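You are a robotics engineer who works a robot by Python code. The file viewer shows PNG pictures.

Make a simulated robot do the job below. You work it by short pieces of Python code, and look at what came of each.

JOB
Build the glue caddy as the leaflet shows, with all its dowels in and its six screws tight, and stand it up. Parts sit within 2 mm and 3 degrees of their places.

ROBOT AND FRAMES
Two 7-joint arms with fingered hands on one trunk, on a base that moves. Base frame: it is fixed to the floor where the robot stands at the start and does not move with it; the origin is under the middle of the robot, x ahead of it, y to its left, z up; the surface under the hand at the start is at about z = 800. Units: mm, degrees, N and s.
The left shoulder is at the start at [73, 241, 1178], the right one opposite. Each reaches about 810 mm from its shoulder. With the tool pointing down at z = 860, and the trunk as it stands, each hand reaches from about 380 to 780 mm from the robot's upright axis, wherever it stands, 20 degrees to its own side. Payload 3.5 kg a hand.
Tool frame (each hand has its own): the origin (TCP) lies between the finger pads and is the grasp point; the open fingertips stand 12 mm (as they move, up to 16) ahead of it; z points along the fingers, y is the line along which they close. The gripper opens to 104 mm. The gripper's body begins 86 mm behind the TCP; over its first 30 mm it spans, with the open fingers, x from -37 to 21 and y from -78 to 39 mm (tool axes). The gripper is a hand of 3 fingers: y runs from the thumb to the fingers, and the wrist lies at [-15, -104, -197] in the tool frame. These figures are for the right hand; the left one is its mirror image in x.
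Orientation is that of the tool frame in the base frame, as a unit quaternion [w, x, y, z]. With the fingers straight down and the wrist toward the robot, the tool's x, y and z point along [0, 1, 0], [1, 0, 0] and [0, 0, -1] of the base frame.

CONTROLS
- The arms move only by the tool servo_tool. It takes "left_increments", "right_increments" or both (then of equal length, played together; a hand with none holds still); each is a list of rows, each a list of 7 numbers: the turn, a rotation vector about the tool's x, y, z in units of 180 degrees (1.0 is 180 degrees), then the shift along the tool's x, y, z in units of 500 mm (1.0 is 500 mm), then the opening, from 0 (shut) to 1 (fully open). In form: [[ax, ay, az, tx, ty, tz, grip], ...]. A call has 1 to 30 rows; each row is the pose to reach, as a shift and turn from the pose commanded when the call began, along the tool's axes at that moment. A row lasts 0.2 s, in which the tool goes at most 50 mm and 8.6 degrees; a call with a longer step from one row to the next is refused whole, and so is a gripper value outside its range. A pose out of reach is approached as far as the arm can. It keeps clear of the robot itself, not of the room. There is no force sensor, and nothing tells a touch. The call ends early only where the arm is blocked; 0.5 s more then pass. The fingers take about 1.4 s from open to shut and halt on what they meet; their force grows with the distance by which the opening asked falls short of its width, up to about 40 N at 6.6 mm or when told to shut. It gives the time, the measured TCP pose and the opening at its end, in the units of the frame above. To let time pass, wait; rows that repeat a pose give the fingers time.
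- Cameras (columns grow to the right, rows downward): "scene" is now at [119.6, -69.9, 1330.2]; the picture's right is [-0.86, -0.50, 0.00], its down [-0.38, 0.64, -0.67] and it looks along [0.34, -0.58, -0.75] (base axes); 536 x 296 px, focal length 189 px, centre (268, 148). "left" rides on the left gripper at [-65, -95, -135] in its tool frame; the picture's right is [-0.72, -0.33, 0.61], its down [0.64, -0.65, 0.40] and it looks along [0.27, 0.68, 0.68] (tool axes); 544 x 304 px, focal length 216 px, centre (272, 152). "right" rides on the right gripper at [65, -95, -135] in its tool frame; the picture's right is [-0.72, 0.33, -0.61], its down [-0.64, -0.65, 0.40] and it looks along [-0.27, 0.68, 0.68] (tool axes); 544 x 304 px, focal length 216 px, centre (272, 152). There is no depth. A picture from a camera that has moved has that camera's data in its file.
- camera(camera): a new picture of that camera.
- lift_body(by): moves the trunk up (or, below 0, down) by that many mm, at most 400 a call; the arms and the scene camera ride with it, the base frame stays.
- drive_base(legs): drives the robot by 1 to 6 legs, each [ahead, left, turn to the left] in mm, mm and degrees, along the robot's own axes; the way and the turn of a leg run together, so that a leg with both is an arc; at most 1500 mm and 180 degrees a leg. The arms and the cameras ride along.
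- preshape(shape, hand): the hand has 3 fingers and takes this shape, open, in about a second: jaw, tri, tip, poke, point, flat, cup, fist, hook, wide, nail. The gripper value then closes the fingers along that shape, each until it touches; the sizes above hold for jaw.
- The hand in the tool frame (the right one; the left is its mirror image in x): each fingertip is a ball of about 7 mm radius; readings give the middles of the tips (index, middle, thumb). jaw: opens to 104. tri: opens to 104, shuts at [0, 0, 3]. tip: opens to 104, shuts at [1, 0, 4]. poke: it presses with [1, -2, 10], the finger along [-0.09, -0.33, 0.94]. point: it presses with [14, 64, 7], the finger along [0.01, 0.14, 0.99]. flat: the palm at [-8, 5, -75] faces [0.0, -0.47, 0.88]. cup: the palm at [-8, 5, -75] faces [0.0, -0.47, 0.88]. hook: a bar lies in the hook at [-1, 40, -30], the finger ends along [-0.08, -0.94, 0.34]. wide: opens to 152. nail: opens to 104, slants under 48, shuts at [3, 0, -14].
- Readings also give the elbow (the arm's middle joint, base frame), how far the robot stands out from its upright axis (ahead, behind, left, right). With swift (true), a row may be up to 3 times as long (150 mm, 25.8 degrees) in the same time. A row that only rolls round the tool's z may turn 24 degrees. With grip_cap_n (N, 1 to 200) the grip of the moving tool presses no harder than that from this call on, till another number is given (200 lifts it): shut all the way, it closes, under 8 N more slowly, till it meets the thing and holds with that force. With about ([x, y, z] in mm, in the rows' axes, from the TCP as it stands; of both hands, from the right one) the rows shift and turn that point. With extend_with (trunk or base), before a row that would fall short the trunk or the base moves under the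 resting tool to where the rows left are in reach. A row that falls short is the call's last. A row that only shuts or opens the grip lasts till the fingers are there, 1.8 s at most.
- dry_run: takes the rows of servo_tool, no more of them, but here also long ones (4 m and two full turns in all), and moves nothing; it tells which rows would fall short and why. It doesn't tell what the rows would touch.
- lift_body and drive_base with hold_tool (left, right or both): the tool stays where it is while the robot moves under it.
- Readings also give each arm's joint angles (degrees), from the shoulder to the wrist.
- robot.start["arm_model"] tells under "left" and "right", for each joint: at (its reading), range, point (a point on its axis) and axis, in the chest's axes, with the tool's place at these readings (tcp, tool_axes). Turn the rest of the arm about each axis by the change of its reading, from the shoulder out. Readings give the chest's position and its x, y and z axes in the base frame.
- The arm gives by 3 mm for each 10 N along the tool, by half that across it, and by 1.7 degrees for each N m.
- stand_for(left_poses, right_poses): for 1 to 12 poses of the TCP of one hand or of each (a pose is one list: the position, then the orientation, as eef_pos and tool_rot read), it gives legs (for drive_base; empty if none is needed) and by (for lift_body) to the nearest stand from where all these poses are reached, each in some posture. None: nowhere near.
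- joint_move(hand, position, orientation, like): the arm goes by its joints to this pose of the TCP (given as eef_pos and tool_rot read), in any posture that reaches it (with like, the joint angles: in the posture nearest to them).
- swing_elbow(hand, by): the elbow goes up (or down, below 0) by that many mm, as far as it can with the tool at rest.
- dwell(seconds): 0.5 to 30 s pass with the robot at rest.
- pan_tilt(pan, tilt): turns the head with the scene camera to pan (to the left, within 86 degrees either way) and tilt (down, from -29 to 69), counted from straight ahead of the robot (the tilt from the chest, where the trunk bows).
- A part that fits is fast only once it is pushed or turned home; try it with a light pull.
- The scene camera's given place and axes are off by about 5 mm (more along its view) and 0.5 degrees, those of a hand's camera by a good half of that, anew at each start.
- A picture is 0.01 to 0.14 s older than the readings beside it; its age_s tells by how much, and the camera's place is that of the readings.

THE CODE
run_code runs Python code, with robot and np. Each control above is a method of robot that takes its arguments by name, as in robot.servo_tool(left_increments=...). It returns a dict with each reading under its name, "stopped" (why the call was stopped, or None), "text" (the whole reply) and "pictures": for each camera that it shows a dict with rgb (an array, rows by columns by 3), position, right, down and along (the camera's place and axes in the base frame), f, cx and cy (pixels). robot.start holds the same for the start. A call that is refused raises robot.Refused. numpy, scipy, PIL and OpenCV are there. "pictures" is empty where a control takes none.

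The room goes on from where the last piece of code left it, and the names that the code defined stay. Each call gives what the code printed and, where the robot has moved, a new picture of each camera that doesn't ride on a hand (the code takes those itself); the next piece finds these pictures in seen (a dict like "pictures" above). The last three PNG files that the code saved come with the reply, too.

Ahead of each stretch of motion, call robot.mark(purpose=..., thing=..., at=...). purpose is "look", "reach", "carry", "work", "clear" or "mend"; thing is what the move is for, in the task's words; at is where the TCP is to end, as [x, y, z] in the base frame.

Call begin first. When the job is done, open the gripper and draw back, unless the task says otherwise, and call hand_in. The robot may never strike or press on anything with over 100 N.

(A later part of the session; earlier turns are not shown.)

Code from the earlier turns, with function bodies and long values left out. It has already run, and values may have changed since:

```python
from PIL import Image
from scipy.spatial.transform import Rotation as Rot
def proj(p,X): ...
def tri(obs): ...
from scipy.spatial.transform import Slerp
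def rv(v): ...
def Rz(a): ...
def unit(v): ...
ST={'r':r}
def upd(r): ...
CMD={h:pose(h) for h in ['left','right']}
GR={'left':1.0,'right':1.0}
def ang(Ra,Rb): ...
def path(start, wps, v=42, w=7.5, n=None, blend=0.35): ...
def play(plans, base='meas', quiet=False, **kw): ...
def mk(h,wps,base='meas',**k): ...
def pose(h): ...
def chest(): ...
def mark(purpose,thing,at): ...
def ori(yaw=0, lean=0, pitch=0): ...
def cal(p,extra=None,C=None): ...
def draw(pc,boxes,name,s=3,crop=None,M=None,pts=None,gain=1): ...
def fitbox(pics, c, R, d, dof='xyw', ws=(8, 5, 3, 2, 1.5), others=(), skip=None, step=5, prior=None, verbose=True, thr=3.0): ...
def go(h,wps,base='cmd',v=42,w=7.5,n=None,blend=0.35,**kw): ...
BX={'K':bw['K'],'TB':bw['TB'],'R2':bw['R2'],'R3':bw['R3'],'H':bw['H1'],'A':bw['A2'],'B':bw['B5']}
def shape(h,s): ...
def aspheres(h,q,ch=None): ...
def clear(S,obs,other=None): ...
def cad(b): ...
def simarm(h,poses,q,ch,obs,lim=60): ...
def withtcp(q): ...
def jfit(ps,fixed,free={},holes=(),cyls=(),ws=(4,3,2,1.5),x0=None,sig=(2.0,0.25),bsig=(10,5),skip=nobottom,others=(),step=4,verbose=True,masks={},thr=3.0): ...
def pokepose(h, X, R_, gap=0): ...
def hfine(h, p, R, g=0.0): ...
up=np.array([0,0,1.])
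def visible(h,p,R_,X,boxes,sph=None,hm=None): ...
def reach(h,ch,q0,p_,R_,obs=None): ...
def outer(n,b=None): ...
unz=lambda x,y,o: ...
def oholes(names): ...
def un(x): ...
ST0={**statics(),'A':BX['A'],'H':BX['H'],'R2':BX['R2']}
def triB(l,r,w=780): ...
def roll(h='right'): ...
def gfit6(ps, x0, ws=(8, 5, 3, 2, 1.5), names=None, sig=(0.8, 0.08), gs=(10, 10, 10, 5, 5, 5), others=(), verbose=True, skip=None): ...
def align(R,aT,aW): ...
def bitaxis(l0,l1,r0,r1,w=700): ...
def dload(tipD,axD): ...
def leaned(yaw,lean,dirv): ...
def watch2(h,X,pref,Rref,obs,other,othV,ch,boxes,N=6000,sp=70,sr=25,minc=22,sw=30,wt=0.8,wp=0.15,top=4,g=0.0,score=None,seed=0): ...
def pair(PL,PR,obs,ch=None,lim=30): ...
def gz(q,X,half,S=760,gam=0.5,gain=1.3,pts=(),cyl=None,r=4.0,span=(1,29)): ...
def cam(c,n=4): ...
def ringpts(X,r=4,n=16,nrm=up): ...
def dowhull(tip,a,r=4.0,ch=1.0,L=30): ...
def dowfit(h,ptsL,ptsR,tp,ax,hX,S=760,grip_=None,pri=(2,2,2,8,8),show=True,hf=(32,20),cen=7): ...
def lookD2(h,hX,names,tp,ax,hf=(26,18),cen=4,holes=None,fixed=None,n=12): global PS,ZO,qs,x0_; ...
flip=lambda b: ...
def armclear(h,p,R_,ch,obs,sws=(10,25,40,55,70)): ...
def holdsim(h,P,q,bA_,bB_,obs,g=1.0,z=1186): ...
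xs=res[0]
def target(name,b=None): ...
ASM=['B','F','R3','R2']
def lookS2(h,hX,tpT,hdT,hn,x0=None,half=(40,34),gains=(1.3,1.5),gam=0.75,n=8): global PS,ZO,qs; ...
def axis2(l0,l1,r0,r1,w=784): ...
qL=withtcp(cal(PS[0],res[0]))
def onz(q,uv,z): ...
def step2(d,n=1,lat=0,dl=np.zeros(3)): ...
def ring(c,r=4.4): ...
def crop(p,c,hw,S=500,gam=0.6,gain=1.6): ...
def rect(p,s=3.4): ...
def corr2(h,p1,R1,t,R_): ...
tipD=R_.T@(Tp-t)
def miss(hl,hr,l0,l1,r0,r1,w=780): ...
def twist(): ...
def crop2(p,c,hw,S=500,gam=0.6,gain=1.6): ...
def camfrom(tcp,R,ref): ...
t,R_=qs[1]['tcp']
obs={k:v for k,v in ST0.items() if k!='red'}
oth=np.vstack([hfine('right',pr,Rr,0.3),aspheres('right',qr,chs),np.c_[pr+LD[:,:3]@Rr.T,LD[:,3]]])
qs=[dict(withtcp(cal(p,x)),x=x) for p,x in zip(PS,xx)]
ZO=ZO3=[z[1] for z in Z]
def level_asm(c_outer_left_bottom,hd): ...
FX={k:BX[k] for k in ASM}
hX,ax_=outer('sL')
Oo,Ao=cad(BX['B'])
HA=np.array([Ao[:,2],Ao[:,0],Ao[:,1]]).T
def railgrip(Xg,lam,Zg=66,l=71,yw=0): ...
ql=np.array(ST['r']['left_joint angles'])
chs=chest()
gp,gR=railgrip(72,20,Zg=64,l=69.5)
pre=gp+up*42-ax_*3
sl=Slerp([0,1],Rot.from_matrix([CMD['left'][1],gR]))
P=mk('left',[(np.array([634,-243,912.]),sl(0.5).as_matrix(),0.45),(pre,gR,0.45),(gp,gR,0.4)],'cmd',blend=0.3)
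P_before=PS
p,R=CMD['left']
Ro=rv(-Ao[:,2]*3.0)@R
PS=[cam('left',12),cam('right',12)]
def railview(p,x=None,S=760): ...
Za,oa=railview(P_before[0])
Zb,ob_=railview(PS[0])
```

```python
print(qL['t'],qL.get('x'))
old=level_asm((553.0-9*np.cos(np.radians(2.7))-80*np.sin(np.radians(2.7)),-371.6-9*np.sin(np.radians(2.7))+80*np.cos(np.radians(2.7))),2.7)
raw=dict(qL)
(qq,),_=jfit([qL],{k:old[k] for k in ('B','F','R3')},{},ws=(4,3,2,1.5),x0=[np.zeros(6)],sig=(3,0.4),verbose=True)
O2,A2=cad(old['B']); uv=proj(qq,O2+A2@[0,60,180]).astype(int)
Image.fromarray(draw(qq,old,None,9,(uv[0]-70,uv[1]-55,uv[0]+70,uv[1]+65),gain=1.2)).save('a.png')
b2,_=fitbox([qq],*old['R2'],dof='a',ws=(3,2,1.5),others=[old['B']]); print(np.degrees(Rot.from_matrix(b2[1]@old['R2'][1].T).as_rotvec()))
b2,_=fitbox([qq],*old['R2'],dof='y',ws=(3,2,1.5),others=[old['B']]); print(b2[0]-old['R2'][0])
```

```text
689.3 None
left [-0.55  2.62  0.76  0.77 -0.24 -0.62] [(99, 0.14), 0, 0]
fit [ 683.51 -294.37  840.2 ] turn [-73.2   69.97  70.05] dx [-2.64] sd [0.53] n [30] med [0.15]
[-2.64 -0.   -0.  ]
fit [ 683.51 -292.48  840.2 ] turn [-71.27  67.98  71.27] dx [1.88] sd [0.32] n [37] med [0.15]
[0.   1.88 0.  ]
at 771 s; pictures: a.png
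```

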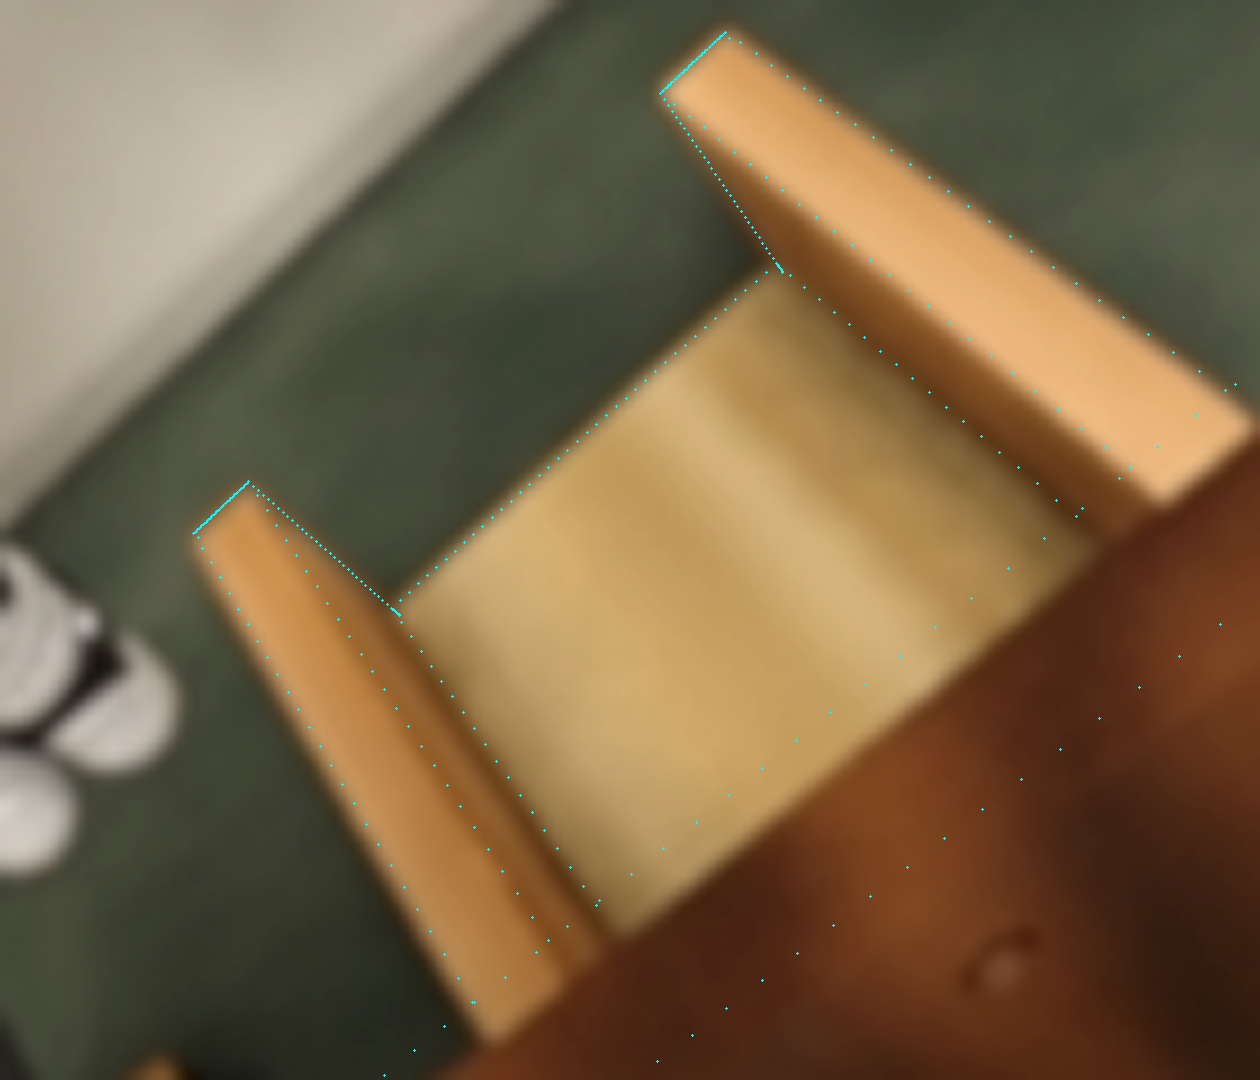

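```python
FXB={k:FX[k] for k in ('B','R3')}
def lookB2(c,half=(34,26),gains=(1.5,1.4),fit=True,n=8,pts=(),gam=0.65):
    global qs,PS,ZO,ZO3,t,R_
    PS=[cam('left',n),cam('right',n)]
    if fit: qs,_=jfit(PS,FXB,{},holes=oholes(('sh',)),ws=(4,3,2,1.5),x0=[np.zeros(6)]*2,sig=(2,0.3),verbose=True)
    else: qs=[dict(withtcp(cal(p,q['x'])),x=q['x']) for p,q in zip(PS,qs)]
    t,R_=qs[1]['tcp']; a=t+R_@tipD; print('no slip tip-hole',(HA.T@(a-hX)).round(1),'roll',round(roll()))
    Z=[gz(q,c,hf,S=780,gam=gam,gain=g_,pts=[hX,*pts]) for q,hf,g_ in zip(qs,half,gains)]; ZO=ZO3=[z[1] for z in Z]
    Image.fromarray(np.hstack([z[0] for z in Z])).save('a.png')
lookB2(hX-ax_*26-Ao[:,0]*8,half=(50,28))
```

```text
left [ 1.91  0.21 -0.58  0.18 -0.2   0.07] [(187, 0.13), 0, 0]
right [ 0.39 -0.4  -0.82  0.14  0.33 -0.09] [(51, 0.26), 0, 0]
no slip tip-hole [-12.6 -13.4   6.5] roll -39
at 771 s; pictures: a.png
```

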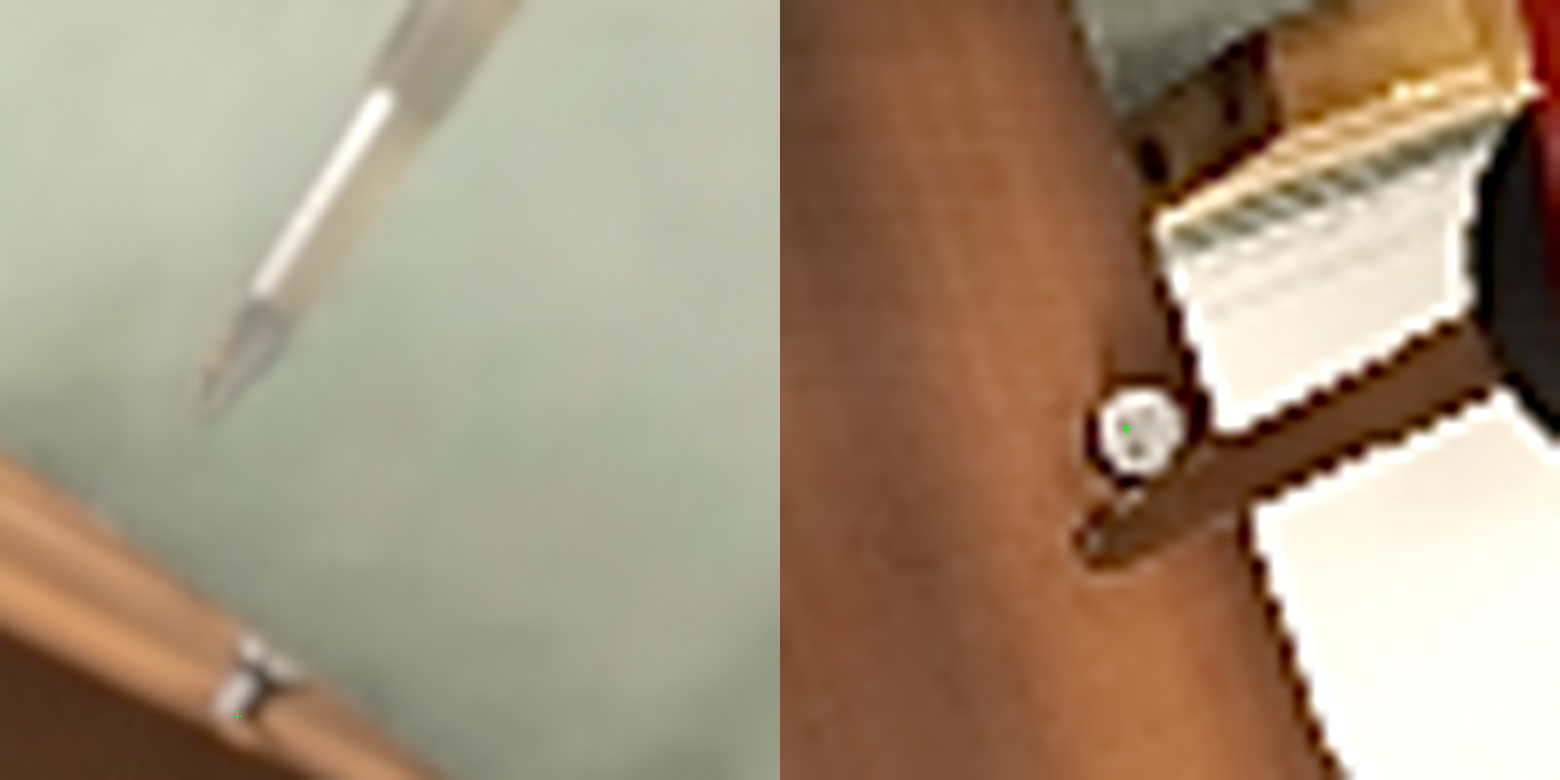

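```python
Hd=triB((274,660),(1140,431)); Tp=triB((200,422),(1078,548))
axD=bitaxis((275,310),(468,10),(1260,472),(1475,362),w=780); tipD=R_.T@(Tp-t); print(tipD)
R1=align(R_,axD,ax_); p1=Hd-ax_*3.0-R1@tipD
pc,Rc=corr2('right',p1,R1,t,R_); print(pc-CMD['right'][0],ang(Rc,CMD['right'][1]),pc)
print({k:round(v) for k,v in clear(hfine('right',pc+ax_*10,Rc,0.35),{'table':ST0['table']}).items()})
```

```text
rel hole [-4.61 -0.6   0.5 ] tool [-11.9   0.  162.9] [array([-1. , -0.2]), array([ 0.2, -0.4])]
rel hole [-15.91 -14.99   8.35] tool [ -9.3 -15.  150.1] [array([-1.1, -0.2]), array([ 0.2, -0.6])]
tool [-0.   -0.09  1.  ] hole [1.   0.01 0.  ]
[ -9.29 -15.   150.07]
[ 8.07 15.26 -7.37] 0.3439583733508369 [ 383.5  -308.08  848.93]
{'table': 12}
at 771 s; pictures: none, as the robot has not moved
```

```python
mark('mend','screw',pc)
p,R=CMD['right']
play({'right':[(p+(pc-p)*[0.2,0.55,0.55],R,0.0),(p+(pc-p)*[0.6,0.95,0.95],Rc,0.0),(pc,Rc,0.0)]},'cmd')
lookB2(hX-ax_*9,half=(24,16),fit=False)
```

```text
right p [ 383.06 -309.31  849.2 ] z [ 0.99  0.09 -0.05] y [-0.1   0.79 -0.61] open 24.4 cmd-meas [ 0.44  1.23 -0.27] 0.39 q [39.8, 15.5, -86.0, 110.6, -24.5, -59.9, -53.6]
t 772.3 stopped None
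no slip tip-hole [-10.1   1.7   1.2] roll -39
at 772 s; pictures: scene, a.png
```

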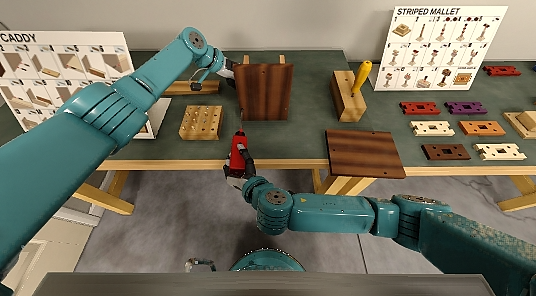

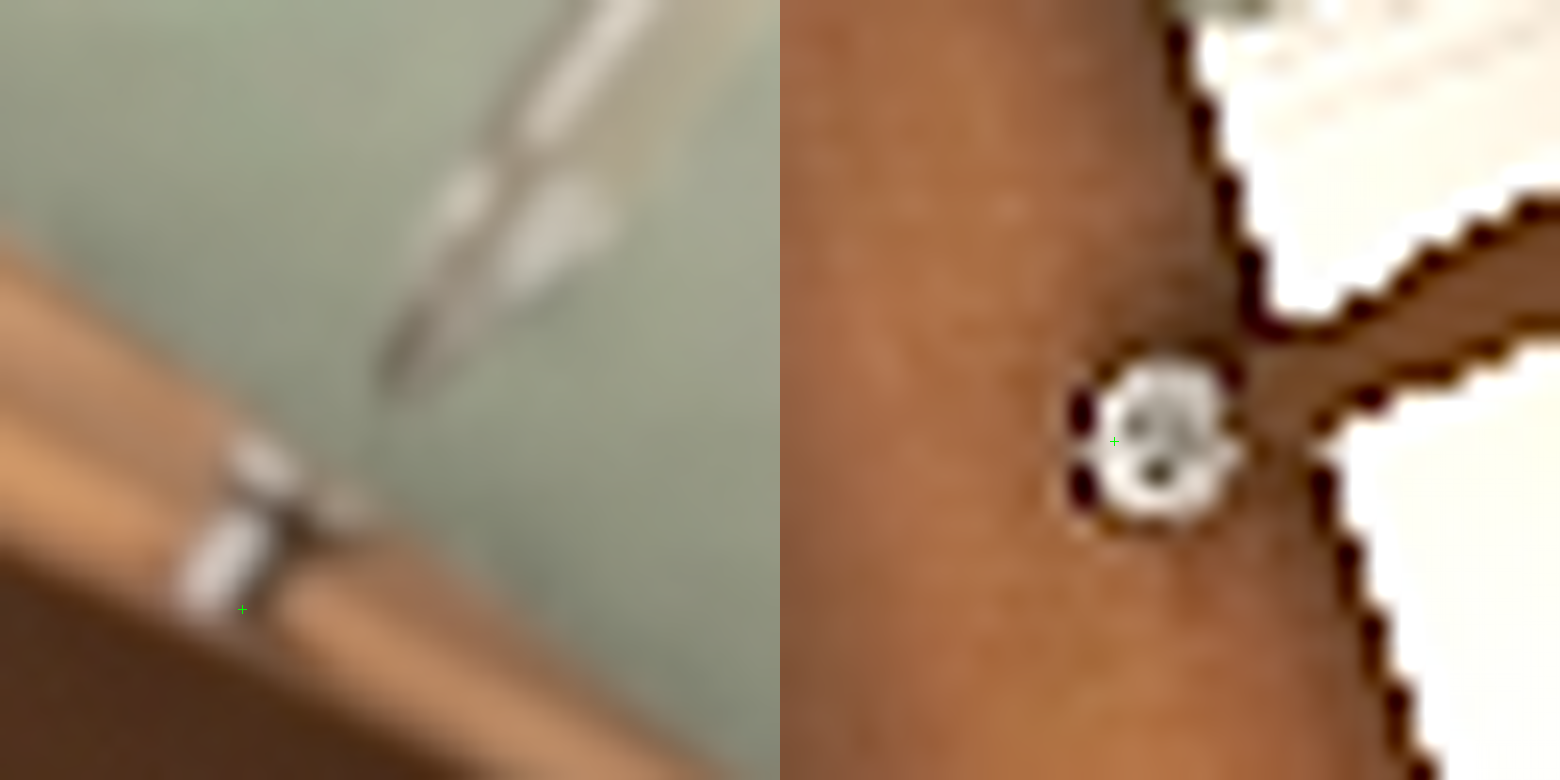

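```python
Hd,Pb=miss((308,484),(1165,440),(395,388),(660,30),(1330,378),(1550,268))
p,R=CMD['right']; lat=Hd-Pb
play({'right':[(p+lat+ax_*1.5,R,0.0),(p+lat+ax_*4.5,R,0.0),(p+lat+ax_*7,R,0.0)]},'cmd',quiet=True)
m0=pose('right')[0].copy(); print(HA.T@(CMD['right'][0]-m0),twist())
lookB2(hX-ax_*7,half=(20,16),fit=False,n=4)
```

```text
rel hole [-4.99  0.2   1.16] tool [ -8.3 -16.6 155.1] [array([0.1, 0. ]), array([-0.,  0.])]
bit line - head [-0.    1.47  0.82]
[ 1.9  -0.55 -0.09] [ 0.03 -0.04  0.12]
no slip tip-hole [-4.9  0.2 -1.8] roll -39
at 773 s; pictures: scene, a.png
```

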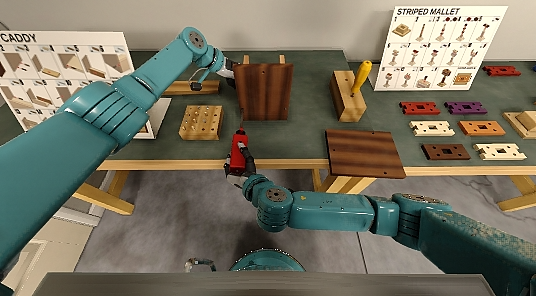

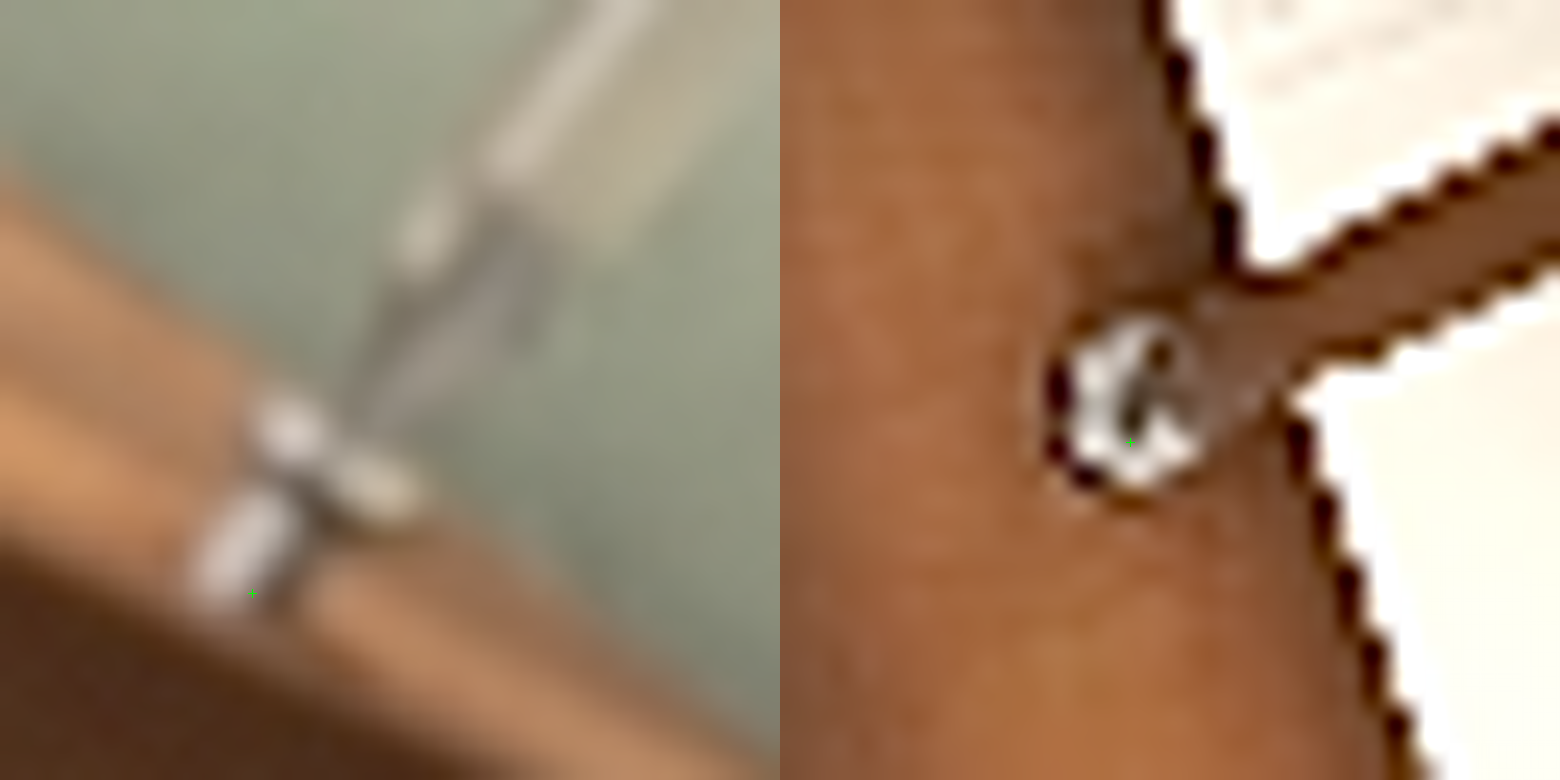

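```python
a,d=step2(6.5,n=2,lat=HA@np.array([0,-1.0,0.8])); print(twist())
def series(n=3,dw=0.0,half=(20,16)):
    rows=[[],[]]
    for k in range(n):
        if k and dw: upd(robot.dwell(seconds=dw))
        for i,h in enumerate(('left','right')):
            q=cal(cam(h,1),qs[i]['x']); rows[i].append(gz(q,hX-ax_*6,half[i],S=1560//n if n>3 else 500,gam=0.65,gain=1.45)[0])
    Image.fromarray(np.vstack([np.hstack(r) for r in rows])).save('a.png')
series(4)
```

```text
t 774.0 adv [ 4.2 -0.3  0. ] defl [ 4.2 -1.2  0.7] roll -39 left defl [-1.2  2.9 -4.4] at [ 634.3 -299.8  861.6]
[-0.31 -0.01 -0.07]
at 774 s; pictures: scene, a.png
```

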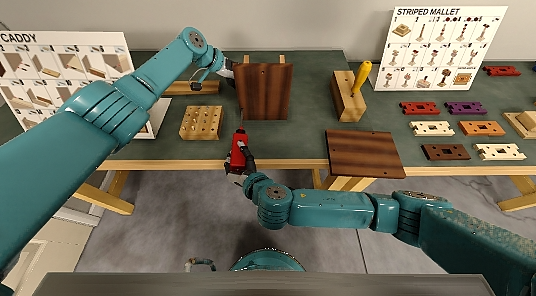

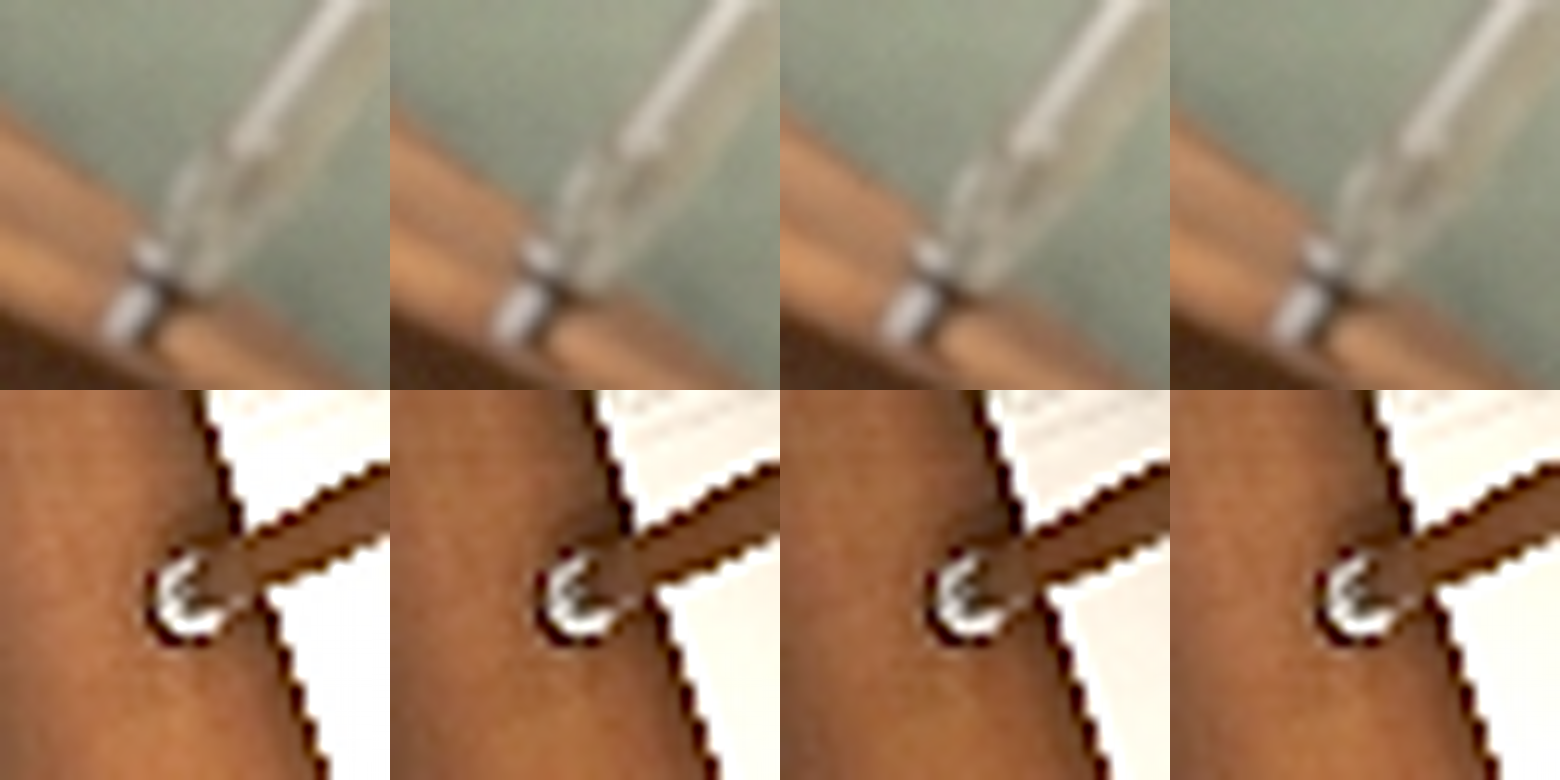

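```python
a,d=step2(11,n=4,lat=HA@np.array([0,-2.6,2.0]),dl=-ax_*3.5-up*3); print(twist(),ST['r']['left_fingertips'])
series(4)
```

```text
t 775.1 adv [ 9.2 -1.5 -1.6] defl [10.2 -2.6  4.3] roll -37 left defl [-5.4 -0.  -7.1] at [ 635.  -296.9  861.3]
[-1.08  0.36 -0.56] [[-4.1, 13.9, 2.9], [10.8, 15.5, 3.6], [5.1, -10.3, 1.2]]
at 775 s; pictures: scene, a.png
```

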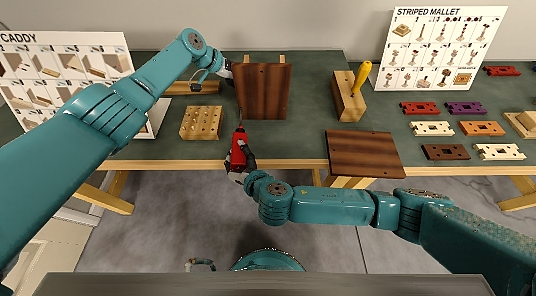

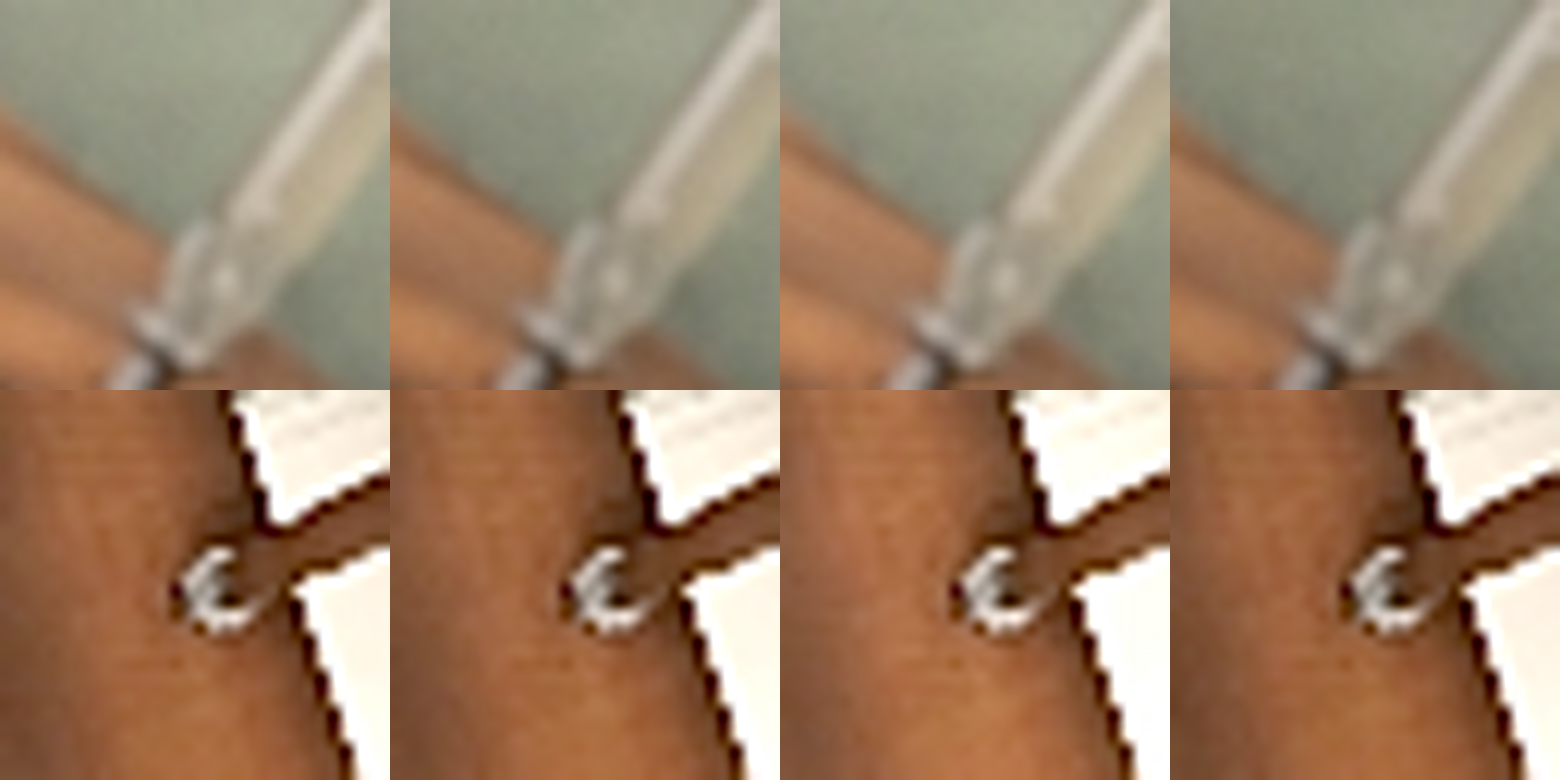

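```python
p,R=CMD['right']; pm,Rm=pose('right'); c=p+R@tipD; axw=R@axD
Pq=[(c+rv(-axw*a)@(p-c),rv(-axw*a)@R,0.0) for a in (5,10)]
print([round(clear(hfine('right',x[0]+(pm-p),x[1],0.35),{'table':ST0['table']})['table']) for x in [(p,R,0)]+Pq])
play({'right':Pq},'cmd',quiet=True); print(ST['r']['t'],twist(),roll(),HA.T@(CMD['right'][0]-pose('right')[0]),ST['r']['right_fingertips'])
lookB2(hX-ax_*1,half=(20,16),fit=False,n=4)
```

```text
[9, 7, 6]
775.8 [-0.99 -0.08 -0.52] -37.155444896362475 [ 9.04 -1.83  2.95] [[3.5, 13.6, 2.4], [-10.6, 26.3, 4.2], [-30.3, -21.3, -4.9]]
no slip tip-hole [ 4.2  0.9 -4.9] roll -37
at 776 s; pictures: scene, a.png
```

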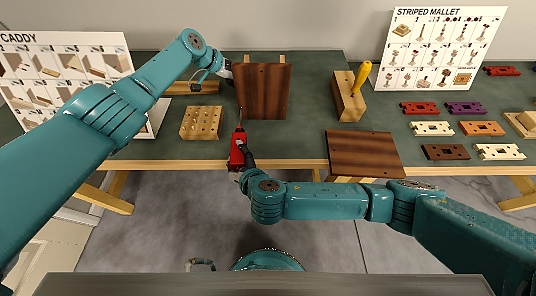

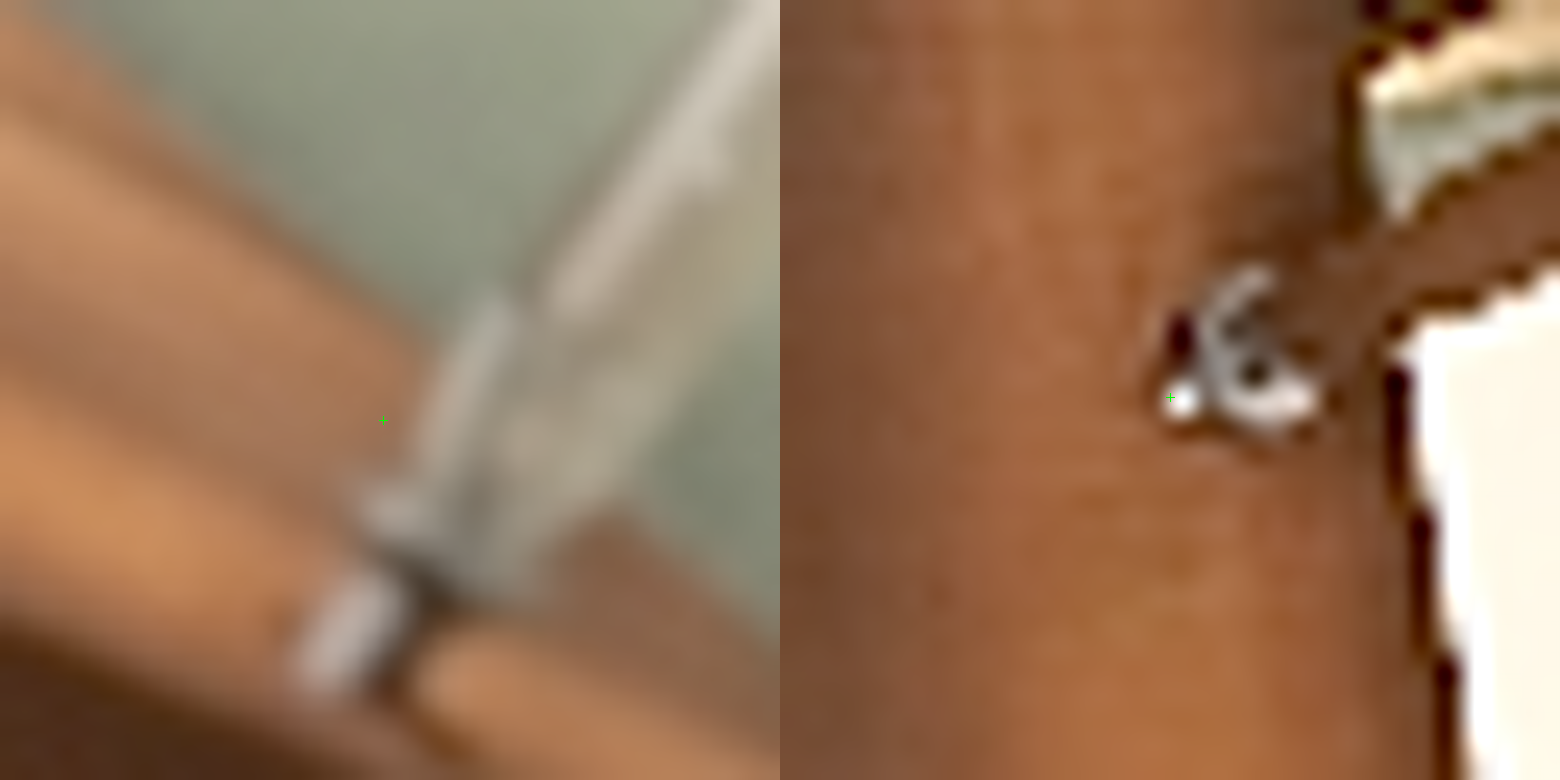

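```python
p,R=CMD['right']; c=p+R@tipD; axw=R@axD; M=rv(axw*10)
a0=(c+M@(p-c)-ax_*34+HA@np.array([0,2.5,-2]),M@R,0.0)
pl,Rl=CMD['left']; pm,Rm=pose('left')
mark('mend','screwdriver',a0[0])
play({'right':[(p-ax_*16+HA@np.array([0,2.5,-2]),R,0.0),((p-ax_*16+a0[0])/2,rv(axw*5)@R,0.0),a0],'left':[(pl+ax_*2,Rl,0.0),(pl+ax_*4+up*3,Rl,0.0),(pl+ax_*4+up*4,Rl,0.0)]},'cmd')
print(ST['r']['left_fingertips'])
PS=[cam('left',12),cam('right',12),cam('scene',6)]
xx=gfit6(PS,[np.zeros(6),np.zeros(6),xs],ws=(10,7,5,3,2,1.5),gs=(10,10,0.3,0.1,0.1,5),names=['B','F','R3']); print([x.round(2) for x in xx])
BX['R2']=target('R2',BX['B']); FX={k:BX[k] for k in ASM}; hX,ax_=outer('sL'); Oo,Ao=cad(BX['B']); HA=np.array([Ao[:,2],Ao[:,0],Ao[:,1]]).T; print(hX,ax_)
qs=[dict(withtcp(cal(p,x)),x=x) for p,x in zip(PS,xx)]
Image.fromarray(draw(qs[0],FX,None,2.5,gain=1.5)).save('b.png')
Za,oa=railview(P_before[0]); Zb,ob_=railview(PS[0],xx[0]); Image.fromarray(np.hstack([Za,Zb])).save('a.png')
```

```text
right p [ 373.98 -310.54  850.  ] z [ 0.99  0.08 -0.06] y [-0.1   0.79 -0.61] open 24.5 cmd-meas [ 0.06 -0.22 -1.09] 0.23 q [39.6, 16.1, -87.5, 111.9, -25.7, -61.3, -52.3]
left p [ 635.08 -296.86  861.7 ] z [ 0.35 -0.04 -0.94] y [ 0.02 -1.    0.05] open 13.3 cmd-meas [-1.51 -0.04 -3.5 ] 0.42 q [75.0, 8.3, -51.9, 32.2, 86.5, -60.0, -89.4]
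t 776.9 stopped None
[[-4.1, 13.9, 2.9], [10.8, 15.5, 3.6], [3.5, -11.1, 0.9]]
assembly moved [ 4.36  4.39  1.99  0.64 -1.18  1.18]
[array([-1.33,  0.11,  0.36, -0.  , -0.07,  0.  ]), array([ 0.97, -0.2 , -0.4 , -0.01,  0.04, -0.01]), array([-0.3 , -0.58, -1.44, -0.02,  0.02,  0.2 ])]
[ 546.97 -296.31  860.76] [1.   0.03 0.02]
at 777 s; pictures: scene, b.png, a.png
```

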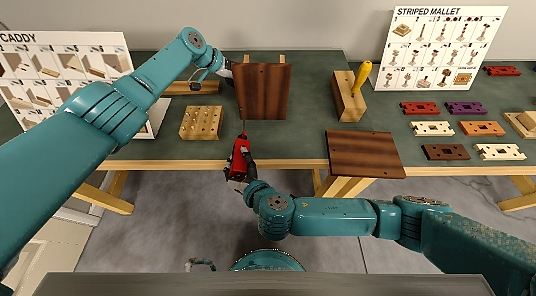

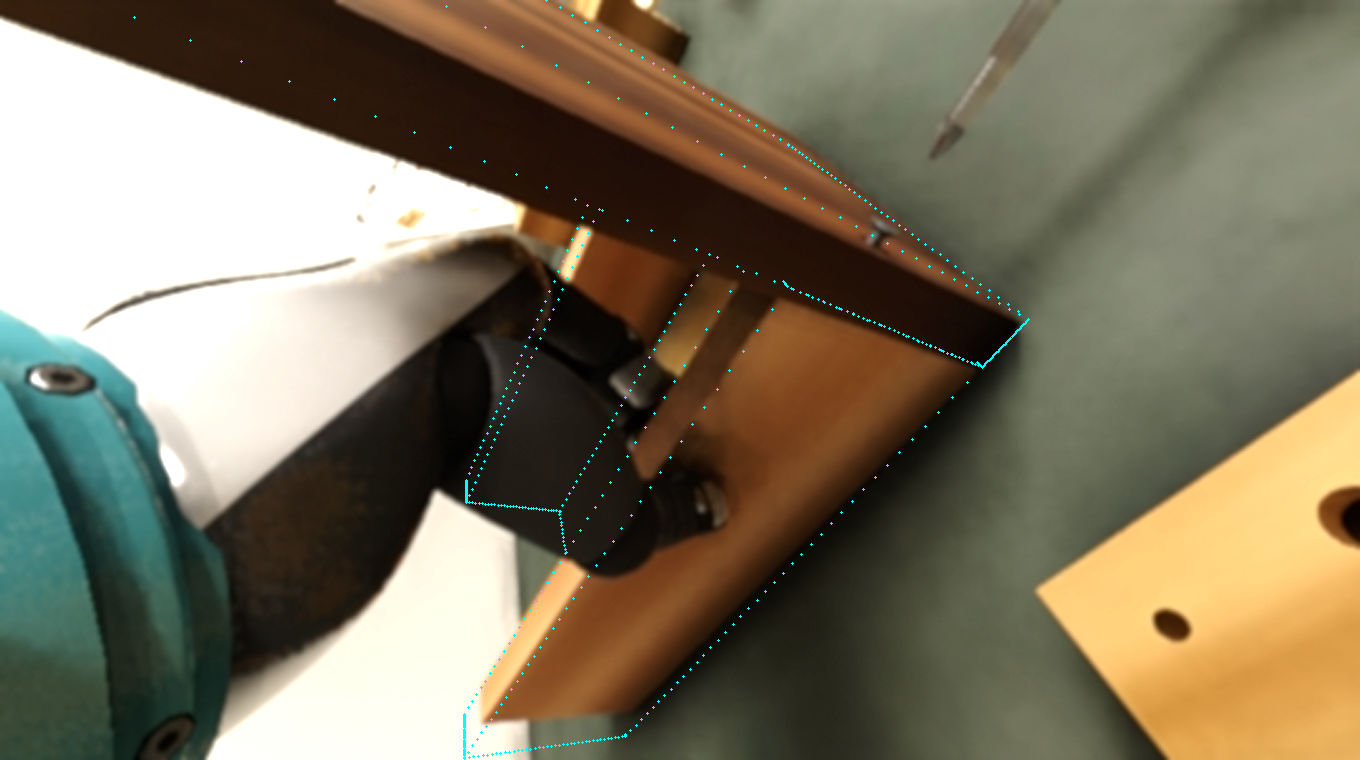

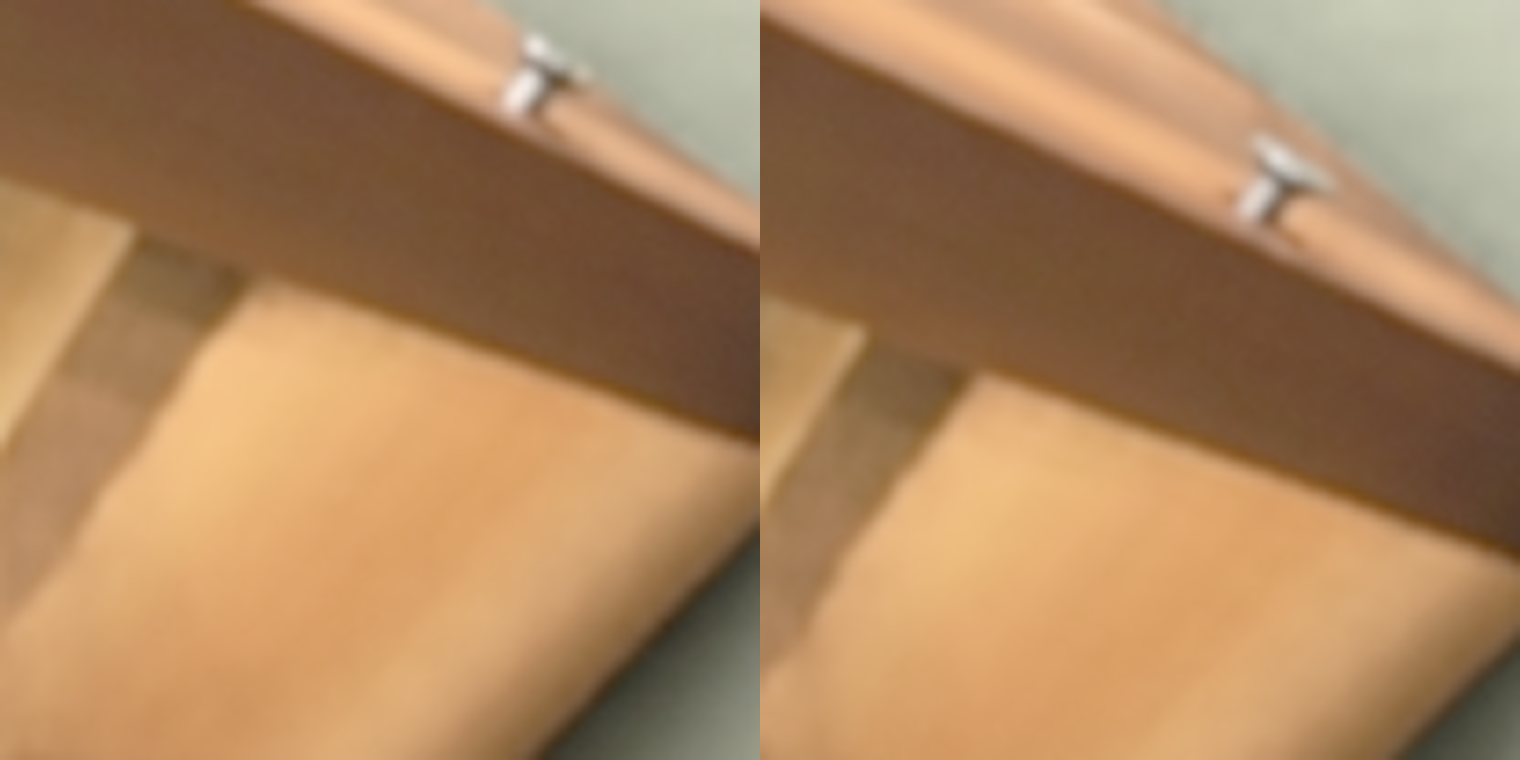

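```python
q=withtcp(cal(PS[1])); t,R_=q['tcp']; qsn=cal(PS[2],xs)
c=t+R_@(tipD-axD*100)
Z=[gz(q,c+up*15,40,S=780,gam=0.55,gain=1.5,pts=[c,c+up*29]),gz(qsn,c+up*15,18,S=780,gam=0.7,gain=1.3,pts=[c,c+up*29])]; ZO=[z[1] for z in Z]
Image.fromarray(np.hstack([z[0] for z in Z])).save('a.png'); print(c,t)
```

```text
[ 426.32 -305.76  858.56] [ 375.57 -311.05  850.84]
at 777 s; pictures: a.png
```

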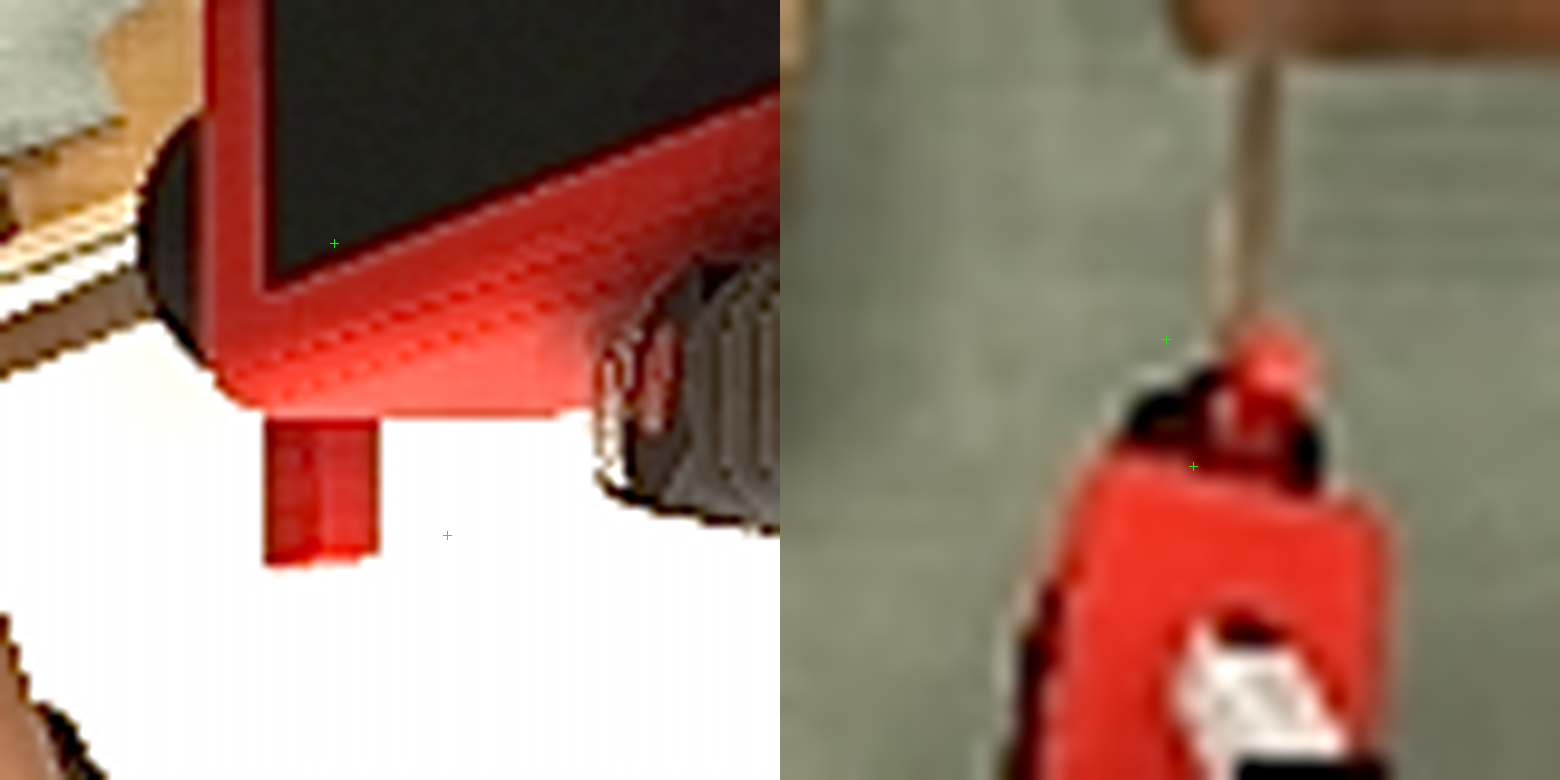

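```python
SE,e=tri([(q,*unz(325,560,ZO[0])),(qsn,*unz(1275-780,350,ZO[1]))]); print(SE,e)
SA,e=tri([(q,*unz(330,330,ZO[0])),(qsn,*unz(1228-780,450,ZO[1]))]); print(SA,e, SE-SA)
sdir=unit(np.array([0,-0.3,1.]))
obs.update(FX); chs=chest(); qr=np.array(ST['r']['right_joint angles']); pr,Rr=pose('right'); LD=dload(tipD,axD)
oth=np.vstack([hfine('right',pr,Rr,0.3),aspheres('right',qr,chs)]); othD=np.c_[pr+LD[:,:3]@Rr.T,LD[:,3]]
ql=np.array(ST['r']['left_joint angles'])
for yw in (-90,-70,-50,-110):
  for pit in (0,12):
    Rp=align(ori(yw,0,pit),np.array([0.09,-0.33,0.94]),-sdir) if pit==12 else ori(yw,0,10)
    pp=pokepose('left',SE,Rp,-12); S=hfine('left',pp,Rp,0.0)
    print(yw,pit,pp.round(0),Rp[:,2].round(2),{k:round(v) for k,v in clear(S,obs,oth).items() if v<50},round(clear(S[[4,5,6,11,12,13]+list(range(17,len(S)))],{},othD)['other']),visible('left',pp+up*20,Rp,SE,[])[0]); reach('left',chs,ql,pp,Rp,obs)
```

```text
[ 426.79 -319.31  884.19] [array([-0.3,  0.3]), array([-0.1,  0.1])]
[ 423.86 -311.57  865.93] [array([-0.,  0.]), array([-0.,  0.])] [ 2.93 -7.74 18.27]
-90 0 [ 429. -320.  882.] [ 0.   -0.17 -0.98] {'other': 29} 30 [False]
  q [ 57.  33. -54.  93.  90. -67. -48.] jm 48 err 0.0 elbow [ 235.    0. 1021.] {}
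-90 12 [ 429. -320.  882.] [-0.08 -0.05 -1.  ] {'other': 30} 32 [False]
  q [ 62.  29. -57.  90.  87. -73. -40.] jm 42 err 0.0 elbow [ 254.  -17. 1033.] {}
-70 0 [ 429. -319.  882.] [ 0.06 -0.16 -0.98] {'other': 32} 24 [False]
  q [ 51.  37. -52. 106.  71. -59. -20.] jm 38 err 0.0 elbow [ 210.   18. 1007.] {}
-70 12 [ 429. -319.  882.] [ 0.03 -0.06 -1.  ] {'other': 32} 27 [False]
  q [ 55.  34. -54. 105.  67. -65. -15.] jm 39 err 0.0 elbow [ 226.    6. 1015.] {}
-50 0 [ 428. -318.  882.] [ 0.11 -0.13 -0.98] {'other': 35} 20 [False]
  q [ 42.  33. -45. 116.  45. -65.   6.] jm 28 err 0.0 elbow [185.   4. 973.] {}
-50 12 [ 428. -319.  882.] [ 0.15 -0.03 -0.99] {'other': 35} 22 [False]
  q [ 44.  31. -47. 117.  39. -71.   7.] jm 27 err 0.0 elbow [195.  -7. 974.] {}
-110 0 [ 428. -320.  882.] [-0.06 -0.16 -0.98] {'other': 28} 31 [False]
  q [ 63.  25. -55.  78.  99. -82. -70.] jm 33 err 0.0 elbow [ 262.  -35. 1031.] {}
-110 12 [ 429. -321.  882.] [-0.19 -0.   -0.98] {'B': 25, 'other': 28} 33 [False]
  q [ 68.  20. -58.  70.  97. -88. -61.] jm 27 err 0.0 elbow [ 282.  -64. 1047.] {}
at 777 s; pictures: none, as the robot has not moved
```

```python
sdir=unit(np.array([0.03,-0.35,0.94])); Rp=ori(-78,0,0); pk=np.array([-1.8,-1.0,3.2])
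def pokeat(X,gap): return X+sdir*(6.5+gap)-Rp@pk
pl,Rl=CMD['left']; pm,_=pose('left')
a1=(pm+[0,0,1],Rl,0.45)
P=path(a1,[(pm+[0,2,44],Rl,0.45),(np.array([600,-215,935.]),ori(-85,0,0),0.3),(np.array([480,-222,945.]),Rp,0.3),(pokeat(SE,45)+[0,30,0],Rp,0.3)],blend=0.35)
oa=np.vstack([oth,othD])
print([min((round(v),k) for k,v in clear(hfine('left',*x),obs,oa).items()) for x in P]); simarm('left',P,ql,chs,obs)
```

```text
[(11, 'R2'), (15, 'R2'), (21, 'B'), (25, 'B'), (22, 'B'), (19, 'B'), (25, 'B'), (41, 'B'), (56, 'B'), (54, 'other'), (51, 'other')]
 n 11 err 0.0 jm 21 [ 65.  34. -54. 103.  79. -75. -21.] sw 60 elbow [ 253.    4. 1052.] {'B': (18, 0), 'R2': (18, 0)}
at 777 s; pictures: none, as the robot has not moved
```

```python
mark('mend','screwdriver direction slider',pokeat(SE,8))
play({'left':[(pl+(pm-pl)*0.7,Rl,0.0),a1]+P},'cmd')
shape('left','poke'); GR['left']=0.0
go('left',[(pokeat(SE,9),Rp,0.0)],n=4)
PS=[cam('left',4),cam('right',6),cam('scene',6)]
q=withtcp(cal(PS[1])); qsn=cal(PS[2],xs)
Z=[gz(q,SE+sdir*5,40,S=780,gam=0.6,gain=1.2,pts=[SE]),gz(qsn,SE+sdir*5,24,S=780,gam=0.7,gain=1.3,pts=[SE])]; ZO=[z[1] for z in Z]
Image.fromarray(np.hstack([z[0] for z in Z])).save('a.png')
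Image.fromarray(draw(cal(PS[0]),{},None,2.5,gain=1.3,pts=[SE])).save('b.png')
```

```text
left p [ 430.53 -309.12  935.8 ] z [-0.01  0.01 -1.  ] y [ 0.21 -0.98 -0.01] open 32.0 cmd-meas [-0.23  1.24 -0.16] 0.42 q [67.3, 34.7, -57.6, 102.7, 80.1, -72.8, -20.4]
t 780.0 stopped None
poke 0.0 [[-2.2, 4.3, 4.2], [8.7, -3.8, -40.1], [-12.1, 1.0, -38.2]]
left p [ 428.86 -324.19  899.9 ] z [-0.01  0.   -1.  ] y [ 0.21 -0.98 -0.  ] open 0.0 cmd-meas [ 0.36 -1.13  2.01] 0.33 q [64.1, 32.3, -59.8, 100.7, 76.2, -69.4, -21.1]
t 782.8 stopped None
at 783 s; pictures: scene, a.png, b.png
```

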